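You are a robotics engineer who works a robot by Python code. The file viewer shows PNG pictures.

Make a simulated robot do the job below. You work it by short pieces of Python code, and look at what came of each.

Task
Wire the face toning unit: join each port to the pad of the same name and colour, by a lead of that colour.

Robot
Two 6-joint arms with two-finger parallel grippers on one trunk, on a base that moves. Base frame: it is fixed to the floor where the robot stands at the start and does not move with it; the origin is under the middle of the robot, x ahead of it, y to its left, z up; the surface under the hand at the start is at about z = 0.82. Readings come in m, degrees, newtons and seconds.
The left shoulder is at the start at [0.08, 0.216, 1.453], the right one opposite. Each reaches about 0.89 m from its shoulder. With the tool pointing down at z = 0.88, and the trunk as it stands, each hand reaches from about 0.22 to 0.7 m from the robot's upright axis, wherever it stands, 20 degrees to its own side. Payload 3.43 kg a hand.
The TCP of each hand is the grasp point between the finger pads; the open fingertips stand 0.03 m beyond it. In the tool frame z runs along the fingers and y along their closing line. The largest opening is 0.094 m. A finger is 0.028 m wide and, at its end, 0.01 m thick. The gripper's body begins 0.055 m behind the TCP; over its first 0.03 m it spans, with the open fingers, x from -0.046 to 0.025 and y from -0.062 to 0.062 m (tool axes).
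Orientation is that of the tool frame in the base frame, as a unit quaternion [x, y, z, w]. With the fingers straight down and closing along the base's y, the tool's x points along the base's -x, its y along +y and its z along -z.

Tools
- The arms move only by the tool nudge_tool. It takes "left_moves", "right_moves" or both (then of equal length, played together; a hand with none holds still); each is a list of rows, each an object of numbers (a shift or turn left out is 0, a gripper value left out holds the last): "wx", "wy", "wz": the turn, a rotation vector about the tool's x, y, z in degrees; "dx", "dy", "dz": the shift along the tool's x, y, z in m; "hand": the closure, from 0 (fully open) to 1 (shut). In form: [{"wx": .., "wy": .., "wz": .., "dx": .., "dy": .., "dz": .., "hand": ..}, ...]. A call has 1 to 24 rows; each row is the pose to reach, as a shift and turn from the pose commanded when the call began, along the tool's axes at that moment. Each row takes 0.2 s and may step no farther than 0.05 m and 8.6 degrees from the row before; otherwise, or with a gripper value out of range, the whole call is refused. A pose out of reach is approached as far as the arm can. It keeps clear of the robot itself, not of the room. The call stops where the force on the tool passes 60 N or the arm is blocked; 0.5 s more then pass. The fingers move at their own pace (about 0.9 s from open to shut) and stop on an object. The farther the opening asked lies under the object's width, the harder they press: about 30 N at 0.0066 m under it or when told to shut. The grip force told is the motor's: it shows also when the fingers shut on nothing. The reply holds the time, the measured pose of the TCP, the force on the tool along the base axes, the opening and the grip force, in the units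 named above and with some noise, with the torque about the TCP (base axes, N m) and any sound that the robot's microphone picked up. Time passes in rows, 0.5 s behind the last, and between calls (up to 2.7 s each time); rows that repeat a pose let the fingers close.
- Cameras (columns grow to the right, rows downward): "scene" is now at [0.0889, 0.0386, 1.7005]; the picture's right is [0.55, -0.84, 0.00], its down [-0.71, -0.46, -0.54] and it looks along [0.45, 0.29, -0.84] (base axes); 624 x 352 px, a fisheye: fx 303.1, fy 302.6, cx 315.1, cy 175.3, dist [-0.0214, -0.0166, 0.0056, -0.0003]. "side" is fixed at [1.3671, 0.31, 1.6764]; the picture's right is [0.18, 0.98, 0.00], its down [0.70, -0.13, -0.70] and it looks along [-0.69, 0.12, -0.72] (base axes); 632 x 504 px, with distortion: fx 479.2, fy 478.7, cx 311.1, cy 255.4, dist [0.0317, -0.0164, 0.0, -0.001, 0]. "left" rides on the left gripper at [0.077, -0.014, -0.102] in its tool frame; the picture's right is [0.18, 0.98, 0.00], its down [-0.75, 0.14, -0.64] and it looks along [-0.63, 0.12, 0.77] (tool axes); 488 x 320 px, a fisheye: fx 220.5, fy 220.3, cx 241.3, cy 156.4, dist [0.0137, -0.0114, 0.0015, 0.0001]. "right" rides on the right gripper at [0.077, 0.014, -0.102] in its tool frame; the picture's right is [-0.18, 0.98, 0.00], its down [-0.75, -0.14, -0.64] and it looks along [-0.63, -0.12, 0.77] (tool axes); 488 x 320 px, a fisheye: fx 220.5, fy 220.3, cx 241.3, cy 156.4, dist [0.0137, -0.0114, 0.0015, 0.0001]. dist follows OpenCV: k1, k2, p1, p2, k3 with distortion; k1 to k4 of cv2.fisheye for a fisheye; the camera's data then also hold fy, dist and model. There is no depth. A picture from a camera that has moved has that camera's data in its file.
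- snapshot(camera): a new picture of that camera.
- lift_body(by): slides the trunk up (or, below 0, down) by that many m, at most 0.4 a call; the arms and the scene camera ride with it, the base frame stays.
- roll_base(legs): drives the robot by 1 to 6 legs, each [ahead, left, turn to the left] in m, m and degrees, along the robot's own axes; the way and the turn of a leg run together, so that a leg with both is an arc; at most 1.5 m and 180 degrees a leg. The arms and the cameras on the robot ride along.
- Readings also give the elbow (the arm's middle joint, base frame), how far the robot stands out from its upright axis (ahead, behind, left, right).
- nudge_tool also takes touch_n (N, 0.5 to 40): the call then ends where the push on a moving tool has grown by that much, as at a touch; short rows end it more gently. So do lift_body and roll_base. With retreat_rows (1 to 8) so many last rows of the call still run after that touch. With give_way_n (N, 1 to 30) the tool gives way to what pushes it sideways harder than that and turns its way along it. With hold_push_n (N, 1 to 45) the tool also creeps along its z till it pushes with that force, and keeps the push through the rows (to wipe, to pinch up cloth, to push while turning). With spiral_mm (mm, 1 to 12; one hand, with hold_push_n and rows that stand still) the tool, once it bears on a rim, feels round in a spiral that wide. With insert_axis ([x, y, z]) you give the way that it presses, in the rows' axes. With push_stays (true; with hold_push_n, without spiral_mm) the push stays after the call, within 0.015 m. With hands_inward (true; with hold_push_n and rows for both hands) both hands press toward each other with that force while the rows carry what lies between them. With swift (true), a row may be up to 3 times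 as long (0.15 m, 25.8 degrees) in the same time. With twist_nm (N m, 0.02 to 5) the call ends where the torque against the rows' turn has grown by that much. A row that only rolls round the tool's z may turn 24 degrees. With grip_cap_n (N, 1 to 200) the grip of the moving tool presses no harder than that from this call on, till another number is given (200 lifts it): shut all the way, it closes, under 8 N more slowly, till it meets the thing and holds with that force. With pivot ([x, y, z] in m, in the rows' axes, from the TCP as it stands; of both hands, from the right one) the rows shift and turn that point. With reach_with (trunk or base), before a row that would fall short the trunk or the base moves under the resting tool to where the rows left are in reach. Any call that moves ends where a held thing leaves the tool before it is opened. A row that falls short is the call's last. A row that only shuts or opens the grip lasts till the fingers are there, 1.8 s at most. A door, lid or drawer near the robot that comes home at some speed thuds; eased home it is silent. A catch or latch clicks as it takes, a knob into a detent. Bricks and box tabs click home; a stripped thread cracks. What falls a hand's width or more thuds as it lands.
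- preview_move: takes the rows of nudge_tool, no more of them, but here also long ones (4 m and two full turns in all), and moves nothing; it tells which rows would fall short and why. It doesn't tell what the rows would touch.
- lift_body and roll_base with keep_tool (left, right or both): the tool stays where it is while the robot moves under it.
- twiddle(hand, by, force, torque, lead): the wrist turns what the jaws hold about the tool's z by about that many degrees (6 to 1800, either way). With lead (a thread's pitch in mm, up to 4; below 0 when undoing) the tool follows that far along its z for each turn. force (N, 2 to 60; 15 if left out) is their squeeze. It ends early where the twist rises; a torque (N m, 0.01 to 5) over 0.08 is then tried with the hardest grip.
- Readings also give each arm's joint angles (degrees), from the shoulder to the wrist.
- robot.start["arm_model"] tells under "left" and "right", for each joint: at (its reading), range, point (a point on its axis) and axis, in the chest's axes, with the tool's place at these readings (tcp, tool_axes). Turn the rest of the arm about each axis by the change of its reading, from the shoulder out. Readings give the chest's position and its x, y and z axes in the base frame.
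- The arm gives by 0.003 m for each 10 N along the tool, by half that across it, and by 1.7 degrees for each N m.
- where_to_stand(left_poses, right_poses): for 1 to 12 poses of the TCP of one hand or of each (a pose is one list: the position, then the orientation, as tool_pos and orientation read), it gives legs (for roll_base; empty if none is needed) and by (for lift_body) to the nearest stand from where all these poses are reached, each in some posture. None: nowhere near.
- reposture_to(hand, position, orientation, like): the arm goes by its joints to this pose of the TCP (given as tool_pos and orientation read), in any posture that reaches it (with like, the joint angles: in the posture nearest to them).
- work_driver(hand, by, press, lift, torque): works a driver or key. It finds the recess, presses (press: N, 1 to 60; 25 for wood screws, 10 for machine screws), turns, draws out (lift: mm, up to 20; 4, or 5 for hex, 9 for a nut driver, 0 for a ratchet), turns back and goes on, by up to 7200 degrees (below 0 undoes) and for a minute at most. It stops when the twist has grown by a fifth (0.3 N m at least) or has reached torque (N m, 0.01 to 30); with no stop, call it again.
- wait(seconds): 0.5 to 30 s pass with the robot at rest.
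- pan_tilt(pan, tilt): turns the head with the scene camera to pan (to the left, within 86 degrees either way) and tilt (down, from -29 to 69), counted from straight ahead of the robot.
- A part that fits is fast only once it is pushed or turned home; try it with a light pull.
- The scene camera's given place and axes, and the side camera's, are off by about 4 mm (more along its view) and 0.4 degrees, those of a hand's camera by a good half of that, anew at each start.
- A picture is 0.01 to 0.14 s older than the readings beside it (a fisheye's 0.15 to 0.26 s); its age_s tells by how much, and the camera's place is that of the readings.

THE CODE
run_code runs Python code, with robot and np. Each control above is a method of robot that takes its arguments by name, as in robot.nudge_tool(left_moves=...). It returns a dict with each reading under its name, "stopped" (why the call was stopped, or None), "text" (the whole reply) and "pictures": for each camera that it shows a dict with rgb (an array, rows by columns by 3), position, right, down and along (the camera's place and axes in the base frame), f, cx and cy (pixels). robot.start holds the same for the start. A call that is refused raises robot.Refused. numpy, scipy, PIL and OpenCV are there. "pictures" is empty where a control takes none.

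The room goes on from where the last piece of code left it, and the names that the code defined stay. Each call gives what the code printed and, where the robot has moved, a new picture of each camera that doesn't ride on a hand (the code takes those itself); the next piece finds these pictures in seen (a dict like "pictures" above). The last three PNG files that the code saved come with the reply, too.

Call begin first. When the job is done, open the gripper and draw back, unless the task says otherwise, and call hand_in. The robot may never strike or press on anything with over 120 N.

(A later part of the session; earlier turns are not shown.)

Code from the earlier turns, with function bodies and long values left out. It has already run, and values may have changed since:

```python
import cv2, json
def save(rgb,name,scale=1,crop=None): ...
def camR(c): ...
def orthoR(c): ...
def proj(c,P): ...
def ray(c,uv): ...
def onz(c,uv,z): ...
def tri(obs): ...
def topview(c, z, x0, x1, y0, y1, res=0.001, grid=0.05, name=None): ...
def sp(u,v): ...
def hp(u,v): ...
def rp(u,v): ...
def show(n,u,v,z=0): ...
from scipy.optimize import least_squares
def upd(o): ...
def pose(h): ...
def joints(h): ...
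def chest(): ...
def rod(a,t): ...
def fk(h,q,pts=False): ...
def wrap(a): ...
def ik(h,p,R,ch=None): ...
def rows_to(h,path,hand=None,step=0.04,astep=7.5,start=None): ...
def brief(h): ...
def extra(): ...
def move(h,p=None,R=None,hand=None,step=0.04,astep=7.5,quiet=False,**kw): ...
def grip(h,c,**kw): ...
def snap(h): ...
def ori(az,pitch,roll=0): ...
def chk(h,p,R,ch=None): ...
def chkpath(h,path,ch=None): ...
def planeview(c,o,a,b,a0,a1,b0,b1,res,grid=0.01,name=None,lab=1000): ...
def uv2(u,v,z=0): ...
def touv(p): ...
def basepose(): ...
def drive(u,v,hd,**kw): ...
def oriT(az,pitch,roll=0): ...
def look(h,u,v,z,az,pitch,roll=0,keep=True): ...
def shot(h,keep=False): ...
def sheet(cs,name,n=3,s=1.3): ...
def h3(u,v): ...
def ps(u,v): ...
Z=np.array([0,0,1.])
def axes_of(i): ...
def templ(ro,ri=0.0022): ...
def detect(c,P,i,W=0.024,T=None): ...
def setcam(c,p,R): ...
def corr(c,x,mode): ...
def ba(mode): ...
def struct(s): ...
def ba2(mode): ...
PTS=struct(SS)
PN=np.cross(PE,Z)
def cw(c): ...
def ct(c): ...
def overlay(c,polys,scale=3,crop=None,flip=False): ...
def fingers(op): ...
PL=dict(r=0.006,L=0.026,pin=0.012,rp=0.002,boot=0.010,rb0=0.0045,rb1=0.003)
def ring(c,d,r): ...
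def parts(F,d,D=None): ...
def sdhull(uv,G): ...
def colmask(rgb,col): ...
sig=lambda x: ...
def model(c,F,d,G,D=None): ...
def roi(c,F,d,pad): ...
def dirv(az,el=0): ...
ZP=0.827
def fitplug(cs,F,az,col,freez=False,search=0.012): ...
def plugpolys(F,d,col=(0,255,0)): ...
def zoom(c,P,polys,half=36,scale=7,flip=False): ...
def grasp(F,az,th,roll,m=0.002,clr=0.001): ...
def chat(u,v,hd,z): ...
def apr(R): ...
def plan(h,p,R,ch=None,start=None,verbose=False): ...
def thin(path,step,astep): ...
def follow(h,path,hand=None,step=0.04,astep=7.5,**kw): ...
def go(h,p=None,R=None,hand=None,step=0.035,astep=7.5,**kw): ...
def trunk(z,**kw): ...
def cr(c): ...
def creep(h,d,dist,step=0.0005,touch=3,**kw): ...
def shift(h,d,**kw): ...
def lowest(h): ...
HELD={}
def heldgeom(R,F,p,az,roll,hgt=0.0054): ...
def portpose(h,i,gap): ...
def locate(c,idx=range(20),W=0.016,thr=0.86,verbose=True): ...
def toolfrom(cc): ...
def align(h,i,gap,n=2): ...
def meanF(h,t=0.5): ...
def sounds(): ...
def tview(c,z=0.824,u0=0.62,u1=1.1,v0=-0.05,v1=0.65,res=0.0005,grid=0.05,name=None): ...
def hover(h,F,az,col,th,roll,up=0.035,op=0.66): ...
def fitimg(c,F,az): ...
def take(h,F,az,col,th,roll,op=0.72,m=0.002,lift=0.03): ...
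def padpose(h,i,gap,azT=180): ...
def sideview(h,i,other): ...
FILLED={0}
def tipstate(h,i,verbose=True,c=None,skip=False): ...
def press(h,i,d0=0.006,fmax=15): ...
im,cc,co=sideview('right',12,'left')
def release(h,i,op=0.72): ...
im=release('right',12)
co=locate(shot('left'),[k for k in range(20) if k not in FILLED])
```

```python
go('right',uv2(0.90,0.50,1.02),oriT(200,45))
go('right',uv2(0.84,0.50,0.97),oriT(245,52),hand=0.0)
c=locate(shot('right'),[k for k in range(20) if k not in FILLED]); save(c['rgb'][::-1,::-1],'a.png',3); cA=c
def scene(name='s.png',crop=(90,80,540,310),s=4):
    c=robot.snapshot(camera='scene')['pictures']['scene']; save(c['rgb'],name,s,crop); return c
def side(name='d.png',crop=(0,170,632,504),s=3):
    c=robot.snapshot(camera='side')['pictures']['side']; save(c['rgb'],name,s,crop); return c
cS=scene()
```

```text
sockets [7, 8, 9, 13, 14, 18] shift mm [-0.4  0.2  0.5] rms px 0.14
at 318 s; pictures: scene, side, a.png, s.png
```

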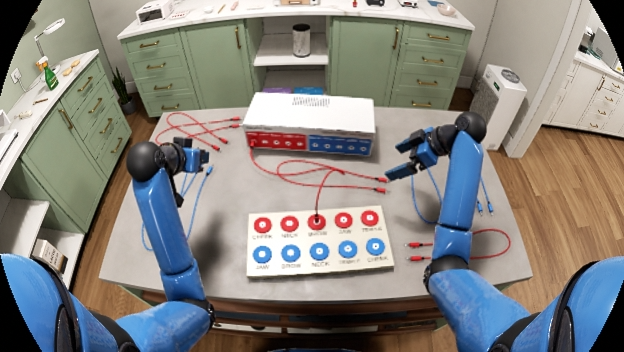

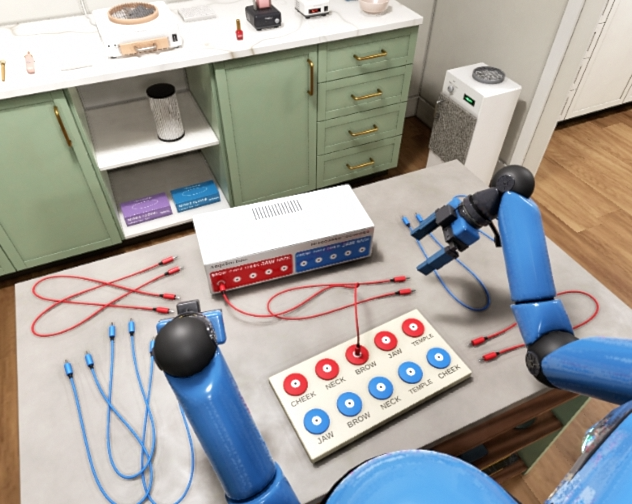

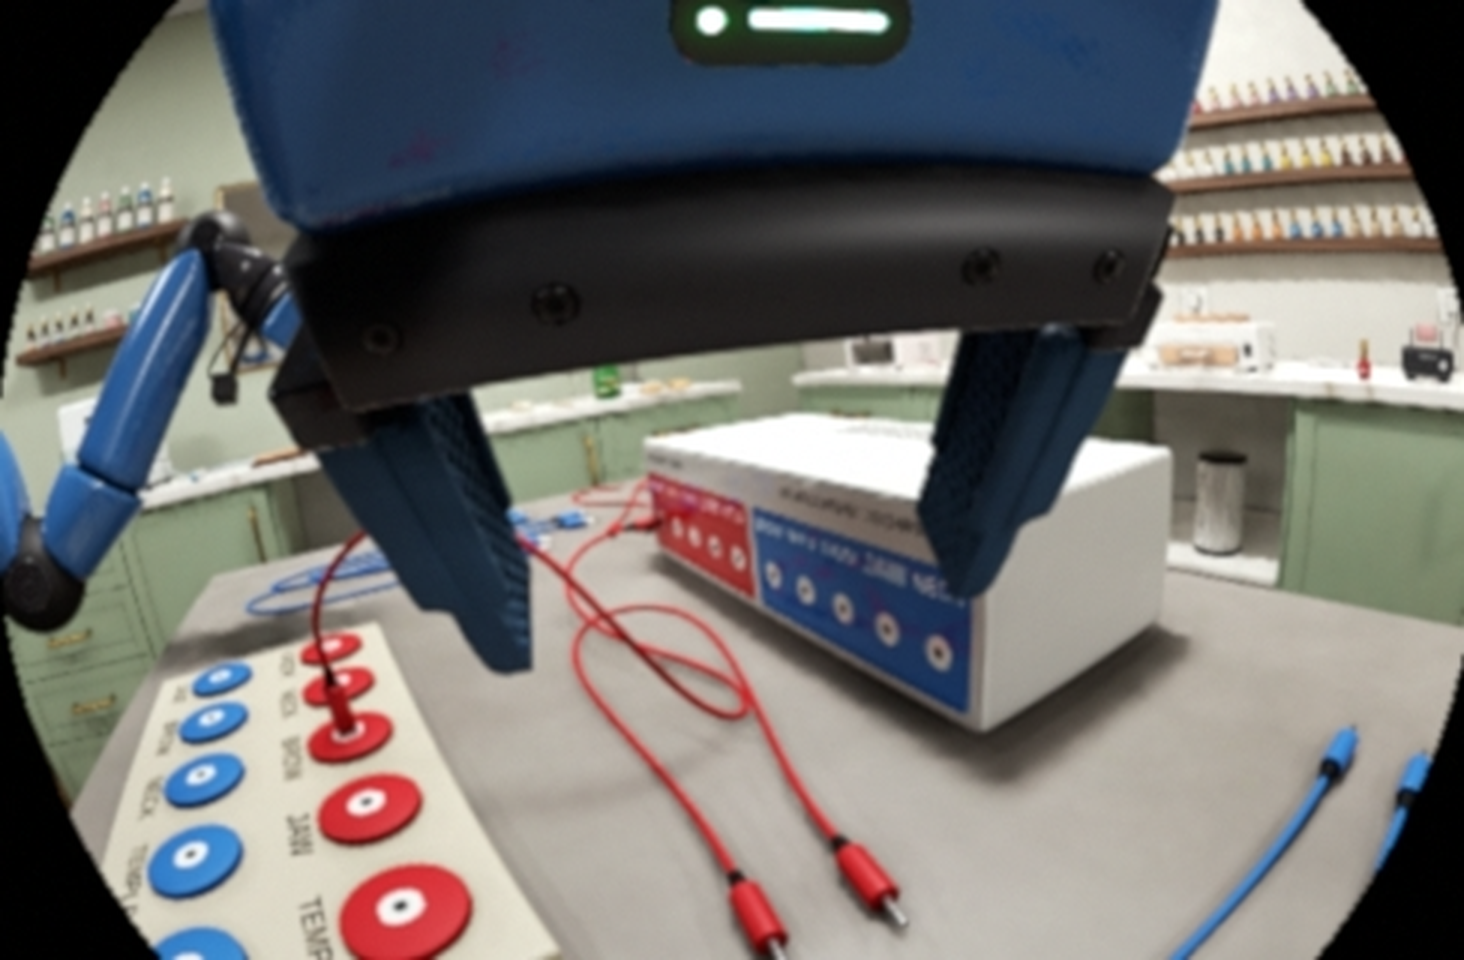

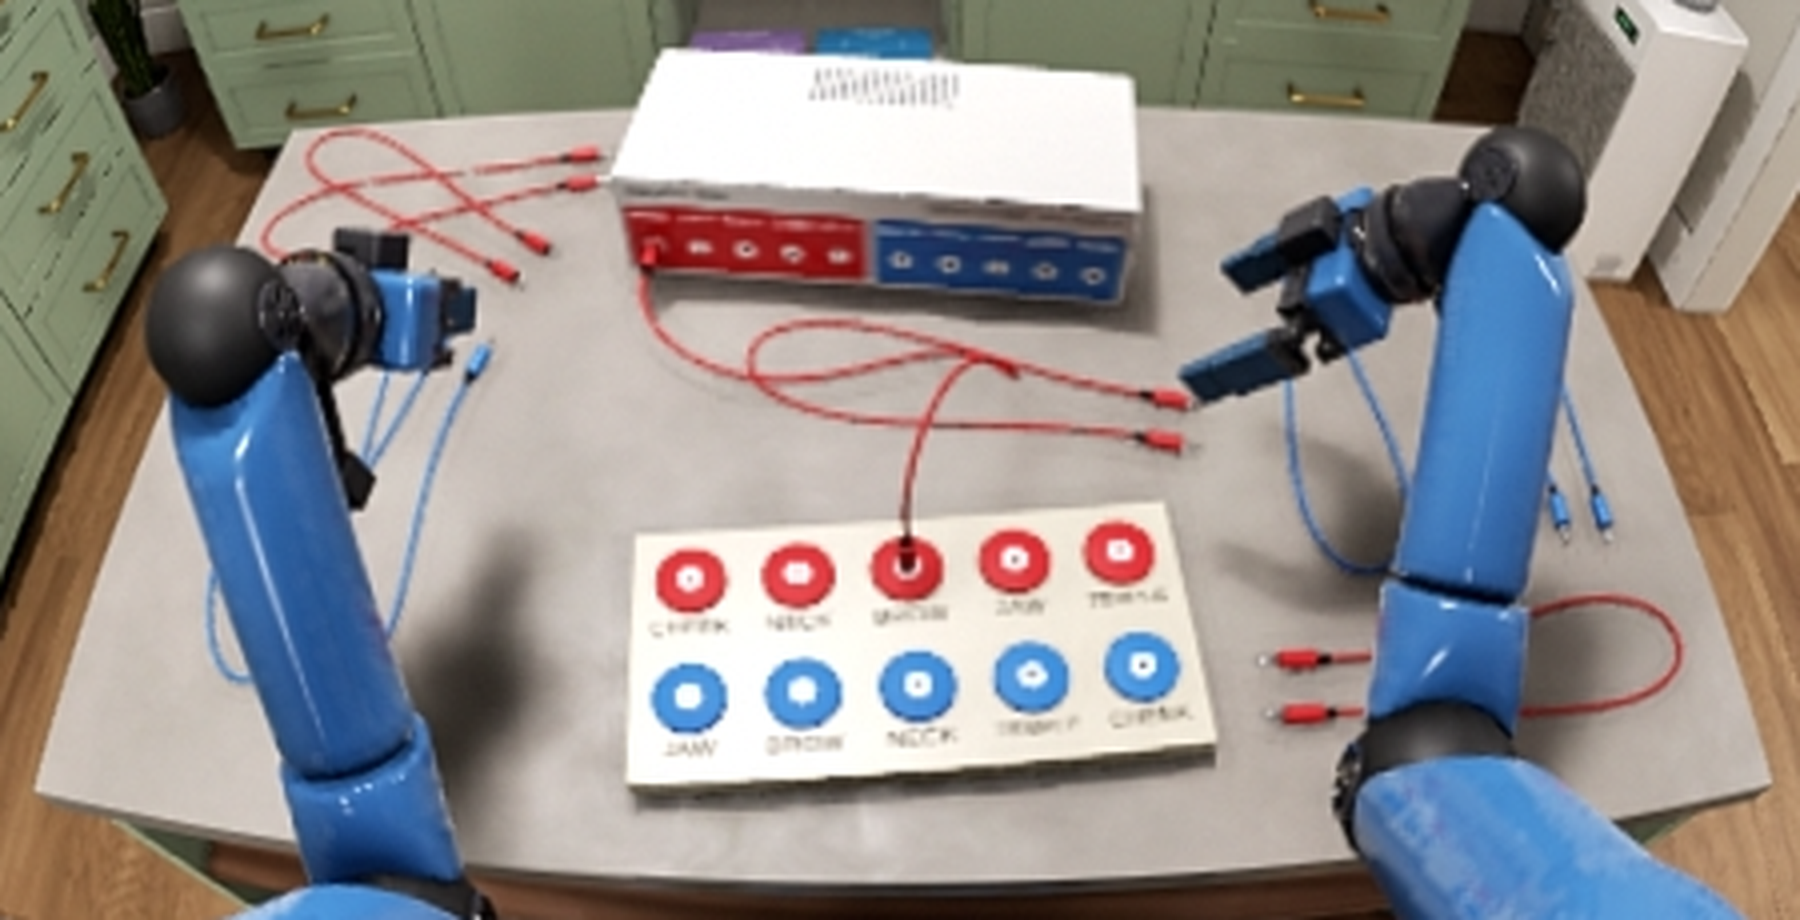

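```python
def fl(u,v): return (487-h3(u,v)[0],319-h3(u,v)[1])
FA,azA,e=fitplug([cA],onz(cA,fl(885,895),ZP),88,'r'); print(FA,touv(FA),azA,e)
FB=onz(cA,fl(770,940),ZP); print(FB,touv(FB)); azB=88
for hd,v in((180,0.28),(180,0.2),(165,0.2),(180,0.1)):
    ch=chat(1.45 if hd==180 else 1.49,v,hd,1.26); print(hd,v)
    print('  R pickB',chk('right',*grasp(FB,azB,42,180)[:2],ch),' L pickA',chk('left',*grasp(FA,azA,70,0)[:2],ch))
p,R,_,_=grasp(FB,azB,42,180)
b=plan('right',p+Z*0.08,R); print(b and b[:3])
```

```text
[0.6588 0.6664 0.827 ] [0.797  0.4928 0.827 ] 89.5152953058907 0.10879049780135994
[0.6983 0.6647 0.827 ] [0.835  0.4818 0.827 ]
180 0.28
  R pickB (np.float64(5.1), array([ -18.,   51.,    0.,   33.,  -41., -110.,  -61.]))  L pickA None
180 0.2
  R pickB (np.float64(5.4), array([ -11.,   44.,    0.,   46.,  -45., -110.,  -72.]))  L pickA None
165 0.2
  R pickB None  L pickA None
180 0.1
  R pickB (np.float64(10.7), array([  -1.,   41.,    0.,   51.,  -47., -104.,  -81.]))  L pickA None
(np.float64(-717.015590552267), np.float64(-6.836111784812118), array([ -18.165 ,   48.5556,    0.    ,   51.8452,  -46.6213, -121.8361,  -74.1431]))
at 318 s; pictures: none, as the robot has not moved
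```

```python
TB=(0.44,1.165,-0.352,0.915)
def clear(u,v,hd):
    m=9
    for a in(60,-60,180):
        x=u+0.19*np.cos(np.radians(hd+a)); y=v+0.19*np.sin(np.radians(hd+a))
        m=min(m,np.hypot(max(TB[0]-x,0,x-TB[1]),max(TB[2]-y,0,y-TB[3]))-0.147,y+1.18-0.147)
    for t in np.linspace(-1,1,5):
        a=np.radians(hd); x=u+0.095*np.cos(a)-0.165*t*np.sin(a); y=v+0.095*np.sin(a)+0.165*t*np.cos(a)
        m=min(m,np.hypot(max(TB[0]-x,0,x-TB[1]),max(TB[2]-y,0,y-TB[3]))-0.147)
    return m
def margin(h,p,R,ch):
    s=ik(h,p,R,ch)
    if not s: return -99
    m,q=s[0]; return min(m,(q[3]-15)*0.7,abs(q[5])-10)
def stands(reqs,us=(1.45,1.5,1.56,1.62),vs=np.arange(-0.2,0.9,0.08),hds=(180,),zs=(1.26,1.32,1.38),top=5):
    out=[]
    for u in us:
        for v in vs:
            for hd in hds:
                if clear(u,v,hd)<0.04: continue
                for z in zs:
                    ch=chat(u,v,hd,z); m=99
                    for h,p,R in reqs:
                        m=min(m,margin(h,p,R,ch))
                        if m<-5: break
                    out.append((round(float(m),1),u,round(float(v),2),hd,z))
    out.sort(key=lambda x:-x[0]); print(out[:top]); return out
def pickreq(h,F,az,th,roll):
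    p,R,_,_=grasp(F,az,th,roll); return [(h,p,R),(h,p+Z*0.08,R)]
stands(pickreq('right',FA,azA,70,0)); stands(pickreq('left',FB,azB,42,180)); o_=stands(pickreq('right',FA,azA,70,0)+pickreq('left',FB,azB,42,180))
ch=chest(); print([round(margin(*r,ch),1) for r in pickreq('right',FA,azA,70,0)+pickreq('left',FB,azB,42,180)])
```

```text
[(13.6, 1.45, 0.04, 180, 1.32), (13.4, 1.45, -0.04, 180, 1.26), (9.7, 1.45, 0.12, 180, 1.32), (6.9, 1.45, 0.36, 180, 1.32), (6.6, 1.45, 0.04, 180, 1.26)]
[(16.4, 1.45, 0.36, 180, 1.26), (10.0, 1.45, 0.44, 180, 1.32), (9.0, 1.45, 0.52, 180, 1.32), (8.9, 1.45, 0.44, 180, 1.26), (4.0, 1.45, 0.6, 180, 1.32)]
[(2.6, 1.45, 0.44, 180, 1.26), (-1.9, 1.45, 0.36, 180, 1.26), (-99.0, 1.45, -0.2, 180, 1.26), (-99.0, 1.45, -0.2, 180, 1.32), (-99.0, 1.45, -0.2, 180, 1.38)]
[np.float64(8.4), np.float64(-3.0), -99, np.float64(19.6)]
at 318 s; pictures: none, as the robot has not moved
```

```python
drive(1.45,0.39,180); trunk(1.31)
def hover(h,F,az,col,th,roll,up=0.035,op=0.66,via=0.03):
    p,R,_,_=grasp(np.array([F[0],F[1],ZP]),az,th,roll); off=Z*up-(dirv(az)*0.02 if roll else 0)
    q=p+off
    if via: go(h,q+Z*via,R,hand=op)
    go(h,q,R,hand=op,step=0.02)
    c=cr(shot(h)); F,az,e=fitplug([c],F,az,col); print('plug',F,'az %.1f err %.2f'%(az,e))
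    return F,az,c
F,az,c=hover('right',FA,azA,'r',70,0)
save(np.hstack([fitimg(c,F,az),cv2.resize(c['rgb'],(976,640),interpolation=cv2.INTER_CUBIC)]),'b.png')
save(take('right',F,az,'r',70,0),'a.png'); brief('right')
```

```text
>> stops so far: 1
base [  1.451   0.392 179.926] odo [1.3207, 0.7207, -166.6] chest [1.3185, 0.7221, 1.261] stop None
plug [0.6578 0.6626 0.827 ] az 90.7 err 0.16
touch at 0.8200 stopped [-0.6, 0.9, 1.4]
  >> left_mean force: [-0.15, -0.17, -0.32] | right_mean force: [0.01, -0.01, 0.01] | right joints allow a turn about the tool's z of: [40.0, -290.0] | stops so far: 1
right t 337.7 pos [0.6587, 0.6384, 0.8527] F [-1.0, -0.3, 0.7] open 0.0106 grip 29.9 q [-19.3, 60.7, 0.0, 14.1, -16.9, -85.7, 124.6] stop: None
held (array([-0.0161,  0.    ,  0.0352]), array([-0.9395,  0.    ,  0.3425])) daz -0.8 err 0.13 moved [ 0.9  2.5 -1.6]
right t 339.9 pos [0.6574, 0.6384, 0.8845] F [0.9, 1.1, 0.2] open 0.0106 grip 30.0 q [-19.2, 54.4, 0.0, 32.8, -17.0, -97.6, 120.9] stop: None
at 340 s; pictures: scene, side, b.png, a.png
```

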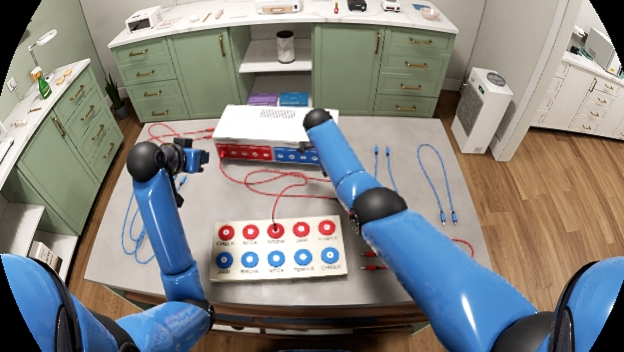

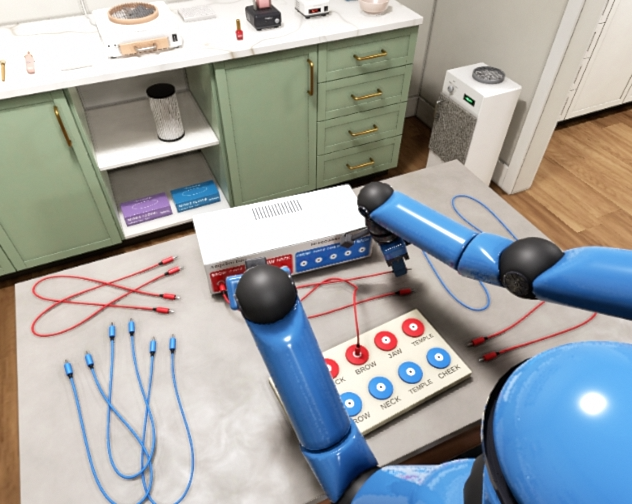

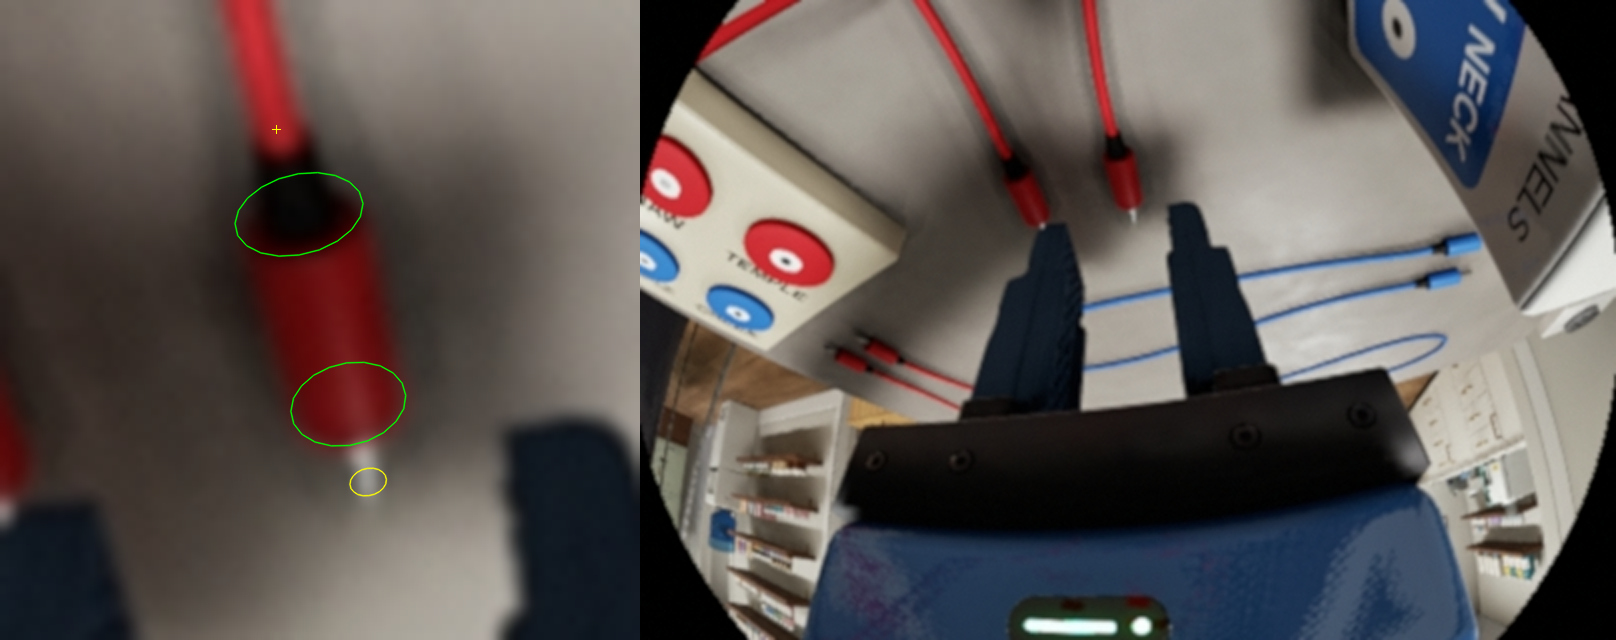

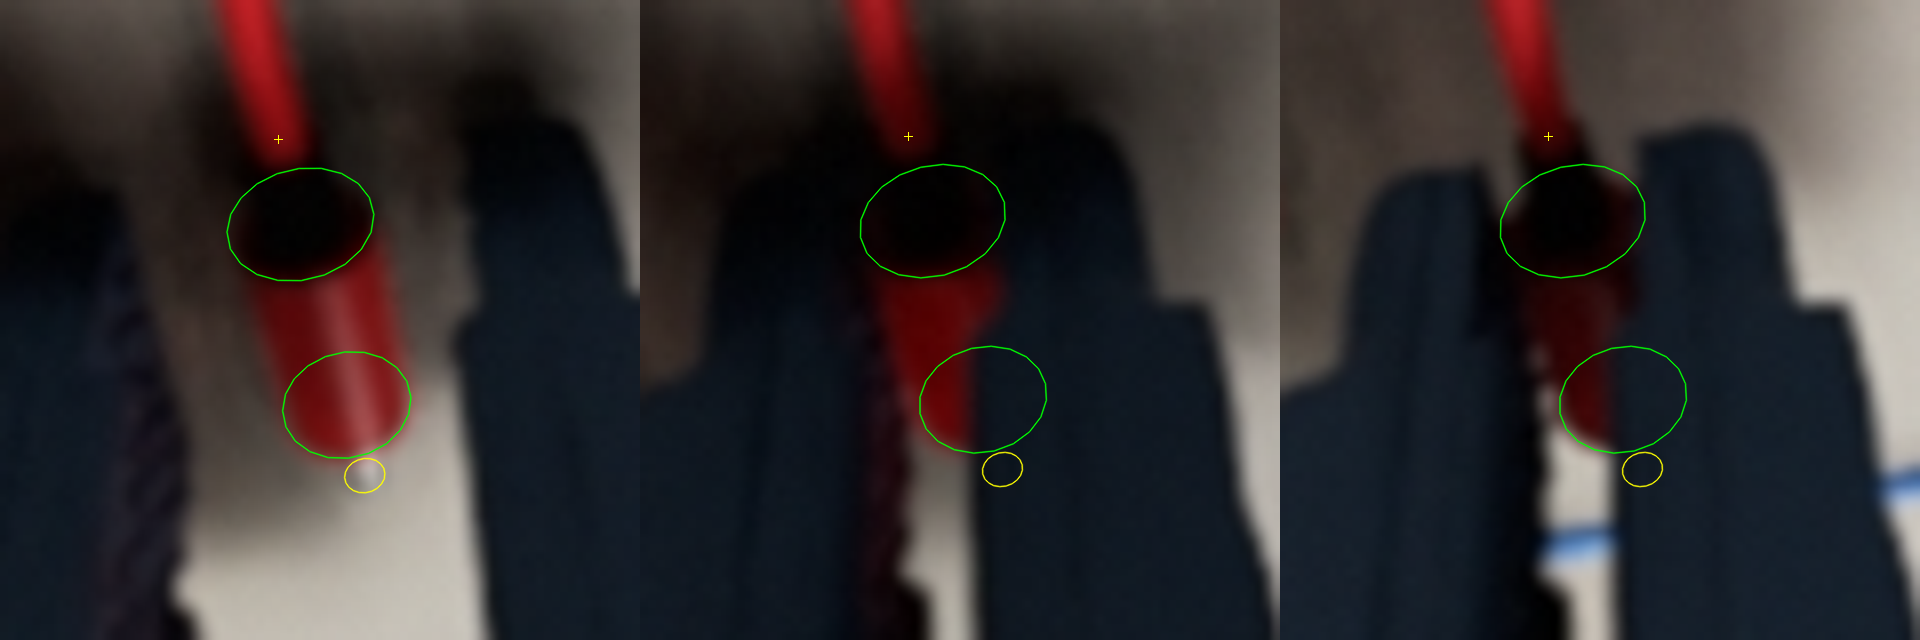

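```python
print(chk('right',uv2(0.82,0.65,0.96),oriT(100,60)),chk('right',uv2(0.82,0.80,1.04),oriT(120,50)))
go('right',uv2(0.81,0.65,0.95),oriT(95,60),step=0.015)
go('right',uv2(0.80,0.80,1.04),oriT(120,50),step=0.015)
brief('right'); trunk(1.26); cS=scene()
```

```text
(np.float64(4.6), array([  -6.,   34.,    0.,   82.,  -32., -110.,   73.])) (np.float64(14.9), array([   9.,   32.,    0.,   97.,  -30., -100.,   37.]))
right t 347.0 pos [0.5887, 0.9677, 1.0377] F [-0.5, 0.0, 0.3] open 0.0106 grip 30.1 q [9.1, 34.6, 0.0, 92.6, -30.5, -97.9, 38.8] stop: None
at 348 s; pictures: scene, side, s.png
```

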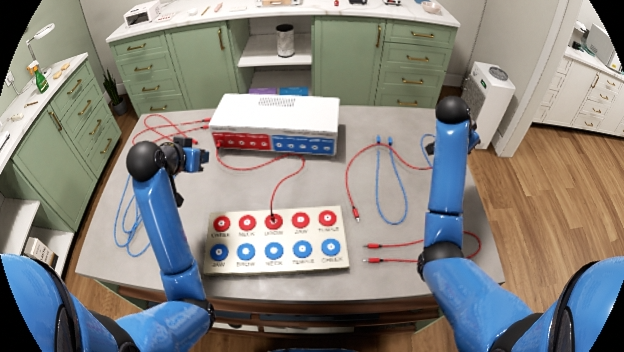

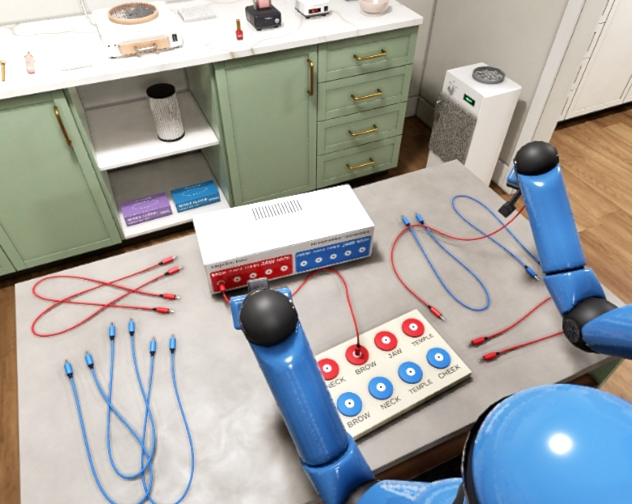

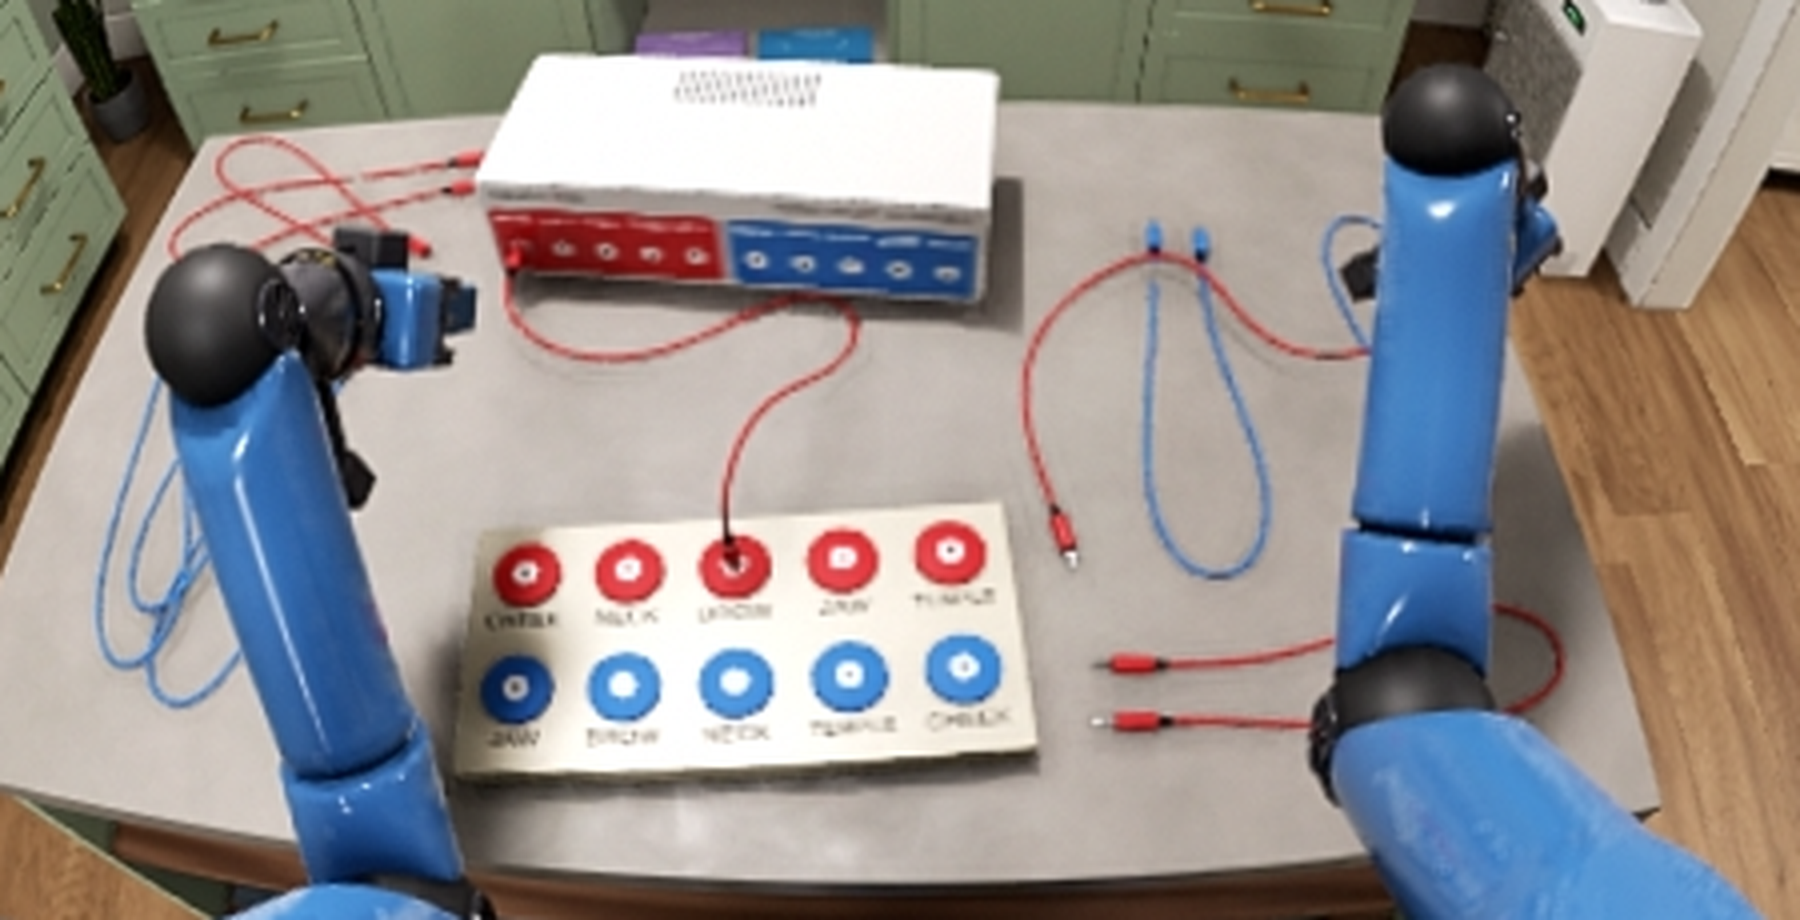

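```python
go('right',uv2(0.80,0.62,1.15),oriT(170,25),step=0.015)
go('right',uv2(0.83,0.55,1.40),oriT(180,-20),step=0.015)
go('left',uv2(0.88,0.15,1.0),oriT(170,48))
trunk(1.45); brief('right'); print(touv(pose('right')[0]))
upd(robot.wait(seconds=3))
ims=[]
for k in range(3):
    ims.append(robot.snapshot(camera='side')['pictures']['side']['rgb'][100:400,300:560]); upd(robot.wait(seconds=0.5))
save(np.hstack(ims),'a.png',2.4)
```

```text
right t 361.5 pos [0.6778, 0.7302, 1.5892] F [-0.2, 0.2, 0.5] open 0.0106 grip 30.4 q [-8.9, 42.9, 0.0, 129.6, -9.4, -62.7, 1.7] stop: None
[0.8305 0.5503 1.5892]
at 367 s; pictures: scene, side, a.png
```

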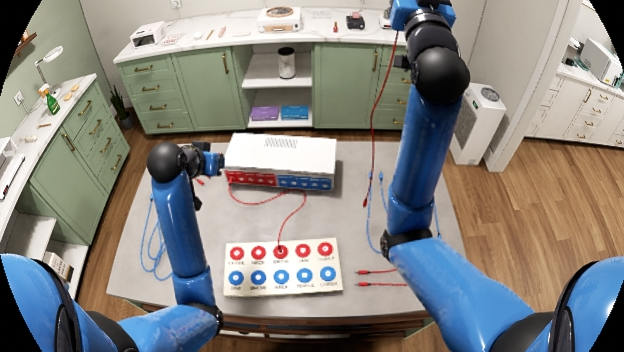

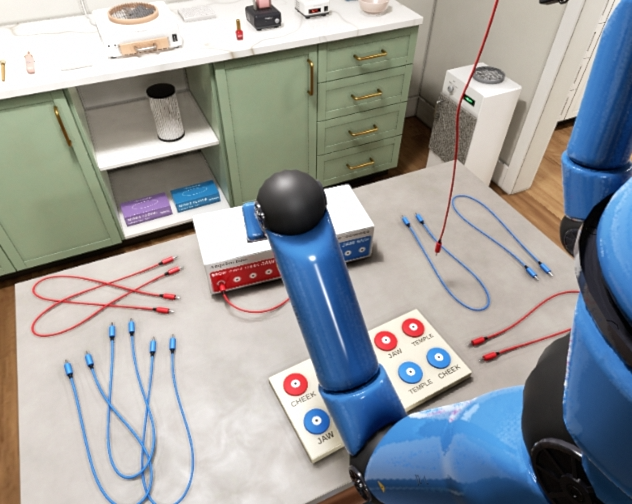

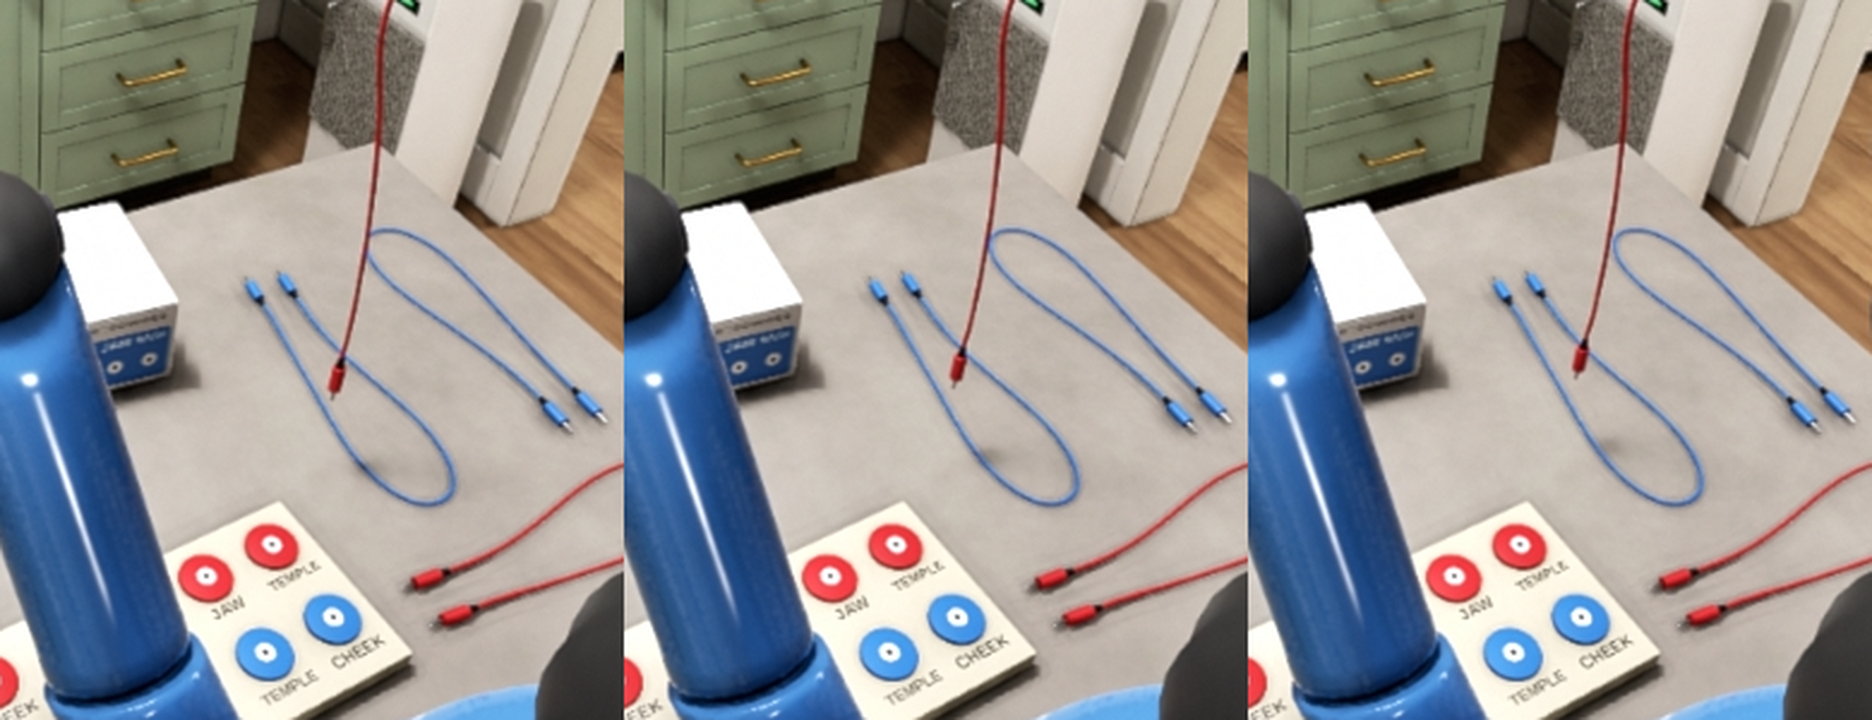

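```python
upd(robot.wait(seconds=8))
cS=robot.snapshot(camera='scene')['pictures']['scene']; cD=robot.snapshot(camera='side')['pictures']['side']
def blob(c,uv,col,r=12):
    M=colmask(c['rgb'],col); M=cv2.GaussianBlur(M,(0,0),2.0); u,v=int(uv[0]),int(uv[1]); S=M[v-r:v+r+1,u-r:u+r+1]; y,x=np.unravel_index(S.argmax(),S.shape); return np.array([u-r+x,v-r+y],float)
a,b=blob(cS,(365,202),'r'),blob(cD,(439,250),'r'); P,e=tri([(cS,a),(cD,b)]); print(a,b,P,touv(P),e)
t=touv(P); print(chk('left',uv2(t[0]+0.06,t[1]-0.045,t[2]+0.03),oriT(145,48)))
```

```text
[366. 200.] [437. 244.] [0.6455 0.7253 0.9198] [0.7979 0.5532 0.9198] [array([0.3, 2.5]), array([-1.7, -3.2])]
(np.float64(63.7), array([-32.,  20.,   0.,  74.,   2., -51.,  -3.]))
at 377 s; pictures: scene, side
```

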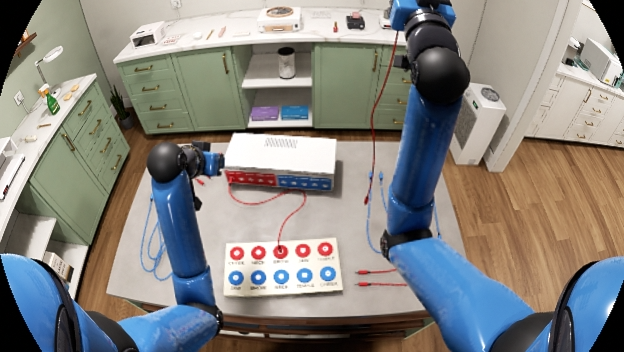

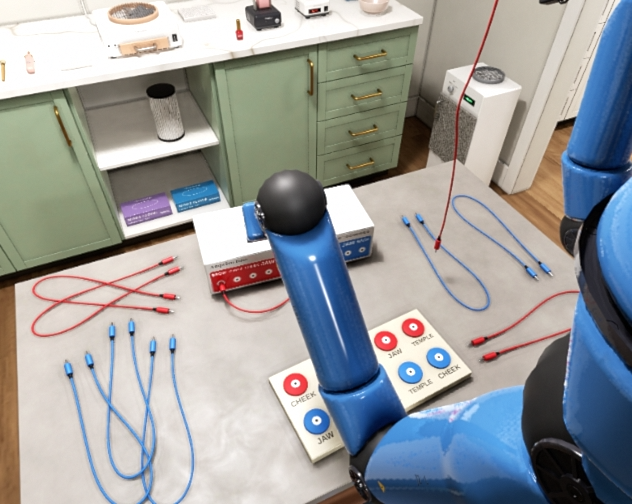

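```python
p,R=pose('right'); go('right',p+uv2(0.0,-0.045),R,step=0.004)
upd(robot.wait(seconds=1))
p,R=pose('right'); go('right',p-Z*0.078,R,step=0.006)
go('left',uv2(0.87,0.40,1.05),oriT(145,48)); go('left',uv2(0.87,0.46,0.93),oriT(145,48),hand=0.0)
upd(robot.wait(seconds=2))
cs=[shot('left') for k in range(3)]
save(np.hstack([c['rgb'][::-1,::-1][90:320,120:380] for c in cs]),'a.png',2.4)
```

```text
at 393 s; pictures: scene, side, a.png
```

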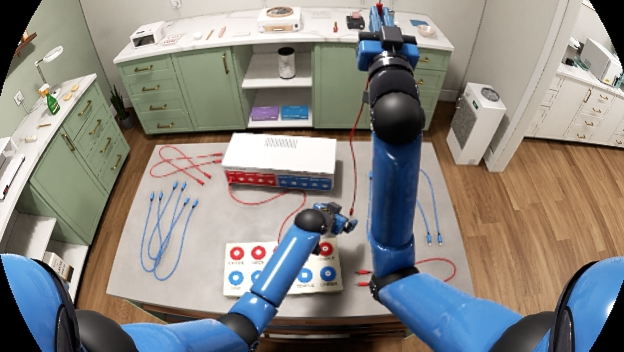

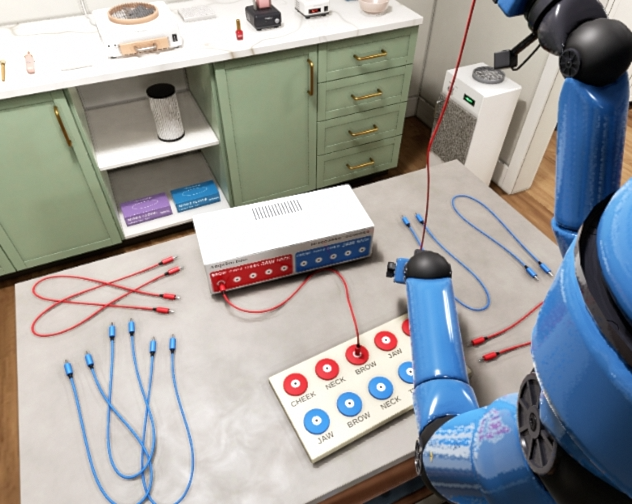

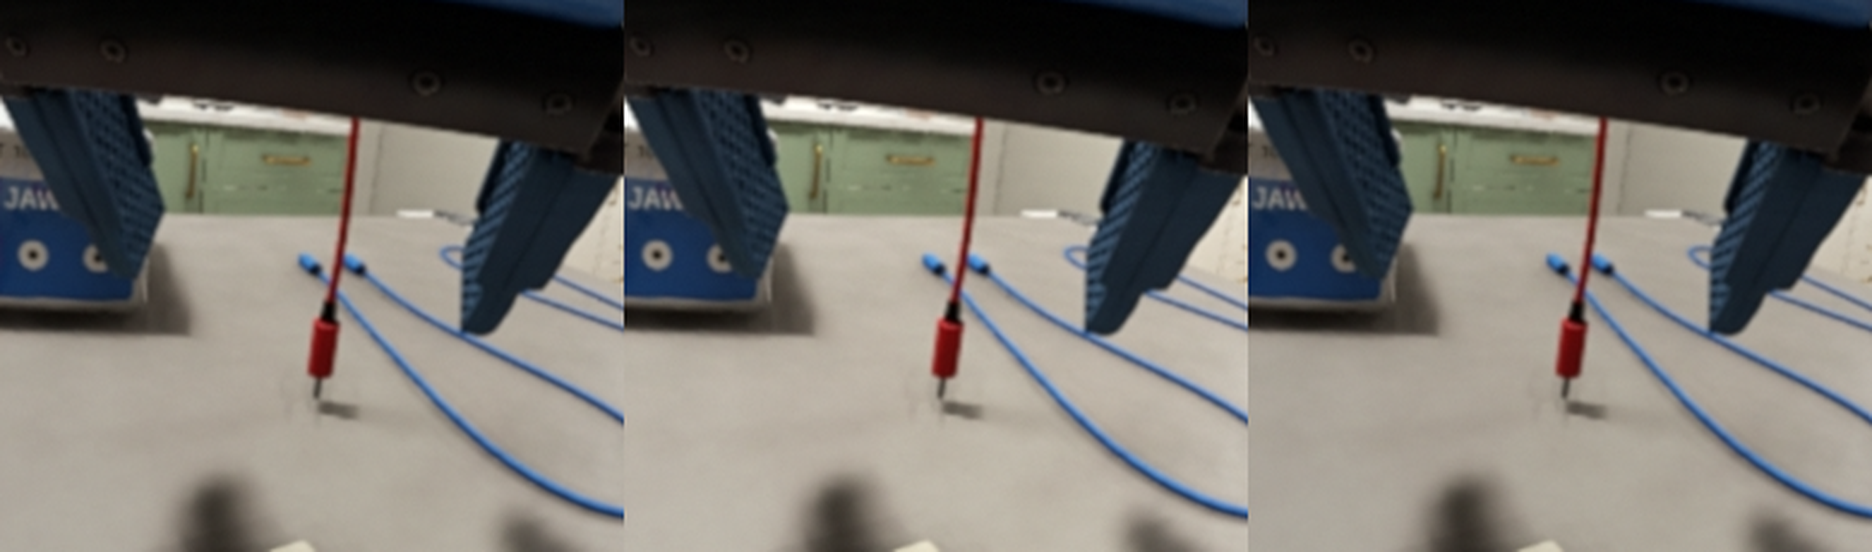

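```python
def fit3(cs,F,d,col,search=0.0):
    F=np.array(F,float); d=np.array(d,float); Ms=[colmask(c['rgb'],col) for c in cs]
    x=np.zeros(5)
    for pad in(14,7,4):
        a=np.cross(d,[0.3,0.5,0.2]); a/=np.linalg.norm(a); b=np.cross(d,a); C=F-d*0.013
        def un(x):
            dd=d+a*np.radians(x[3])+b*np.radians(x[4]); dd/=np.linalg.norm(dd); return C+x[:3]/1000+dd*0.013,dd
        Gs=[roi(c,F,d,pad) for c in cs]
        def f(x):
            Fx,dx=un(x); return np.concatenate([model(c,Fx,dx,G)-M[G[:,1],G[:,0]] for c,G,M in zip(cs,Gs,Ms)]+[x[3:]*0.03])
        h=0.6 if pad>10 else 0.1
        s=least_squares(f,np.zeros(5),loss='soft_l1',f_scale=0.3,jac=lambda x:np.stack([(f(x+e*h)-f(x-e*h))/(2*h) for e in np.eye(5)],1),max_nfev=25); F,d=un(s.x)
    return F,d,float(np.sqrt(np.mean(s.fun**2)))
shift('right',-Z*0.005,step=0.002); upd(robot.wait(seconds=1.5))
go('left',uv2(0.885,0.50,0.915),oriT(178,48),step=0.02); c1=shot('left')
go('left',uv2(0.84,0.435,0.915),oriT(115,48),step=0.02); c2=shot('left')
cs=[locate(c,[k for k in range(20) if k not in FILLED]) for c in(c1,c2)]
P0=uv2(0.80,0.508,0.847)
P,e=tri([(c,blob(c,proj(c,P0),'r',30)) for c in cs]); print(touv(P),e)
F,d,e=fit3(cs,P-Z*0.013,-Z,'r'); print(touv(F),touv(d),e)
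save(np.hstack([zoom(c,F-d*0.012,plugpolys(F,d),40,8,True) for c in cs]),'a.png')
```

```text
sockets [9, 13, 14] shift mm [-0.3 -0.   0.1] rms px 0.11
sockets [6, 7, 8, 9] shift mm [0.3 0.4 1.2] rms px 0.10
[0.8011 0.5131 0.8517] [array([ 0.4, -1. ]), array([0.1, 1.1])]
[0.8023 0.5133 0.8356] [ 0.0732 -0.0119 -0.9972] 0.15467300755957064
at 400 s; pictures: scene, side, a.png
```

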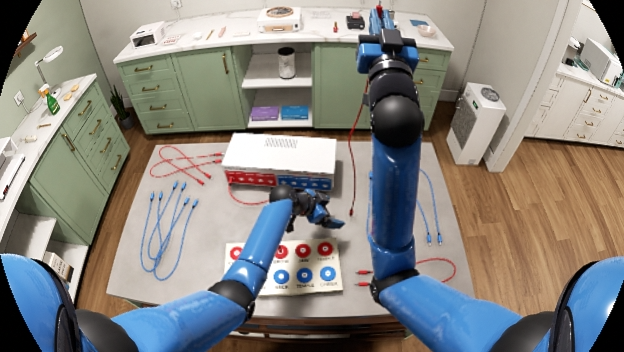

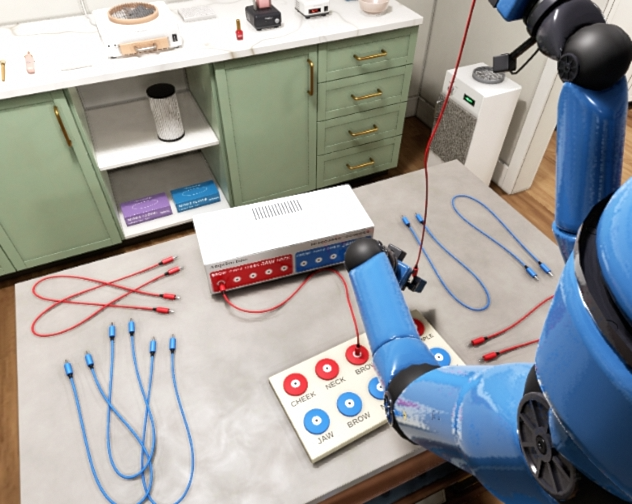

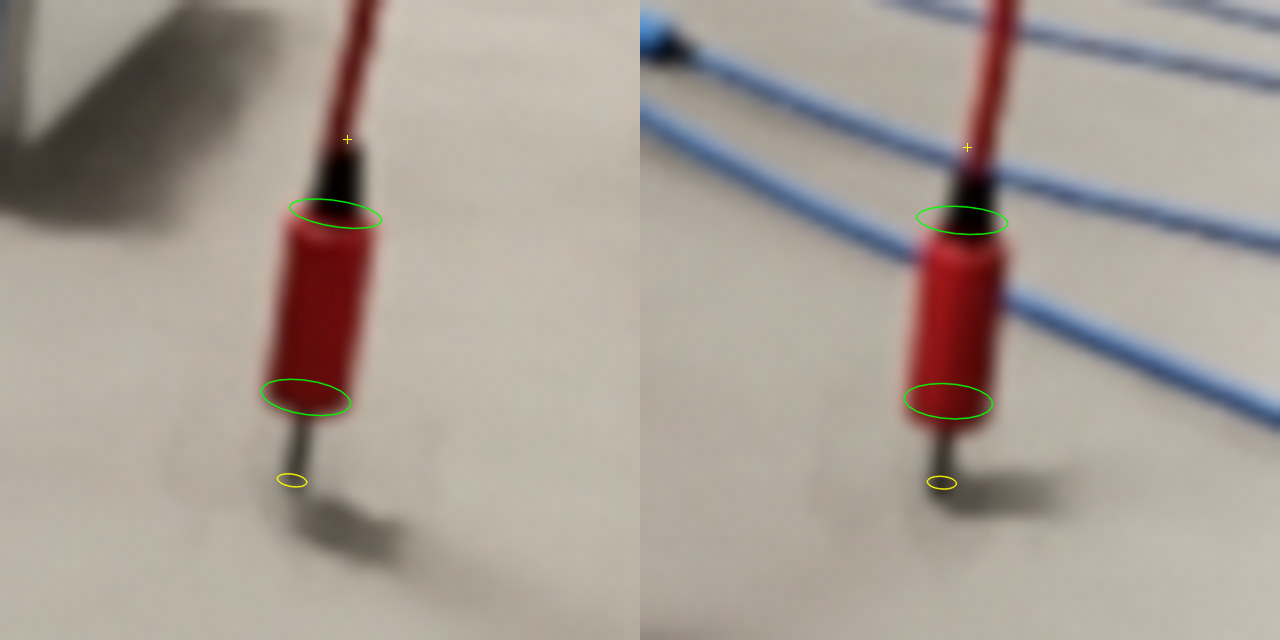

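```python
def airpose(F,d,azT,beta=42,t=0.016,m=0.003):
    b=np.radians(beta); dt=np.array([np.sin(b),0,np.cos(b)]); tt=np.array([-np.cos(b),0,np.sin(b)])
    f=dt*(dt@np.array([0.014,0,0.03])+m)+tt*t
    fw=dirv(azT+13.6); fw=fw-d*(fw@d); fw/=np.linalg.norm(fw)
    R=np.stack([d,fw,np.cross(d,fw)],1)@np.stack([dt,tt,np.cross(dt,tt)],1).T
    return F-R@f,R,f,dt,fw
F[2]=0.8335; d=uv2(0.09,-0.04,-0.995); d/=np.linalg.norm(d)
p,R,f,dt,fw=airpose(F,d,140)
go('left',p-fw*0.04+Z*0.01,R,hand=0.45,step=0.02); c3=shot('left')
go('left',p,R,step=0.01); c4=shot('left')
F2,d2,e=fit3([cr(c4)],F,d,'r'); print(touv(F2),touv(d2),e)
save(np.hstack([zoom(cr(c3),F-d*0.012,plugpolys(F,d),40,8,True),zoom(ct(c4),f-dt*0.012,plugpolys(f,dt),40,8,True),zoom(cr(c4),F2-d2*0.012,plugpolys(F2,d2),40,8,True)]),'a.png')
```

```text
[0.8012 0.5138 0.8336] [ 0.2339 -0.121  -0.9647] 0.09830875514513193
at 404 s; pictures: scene, side, a.png
```

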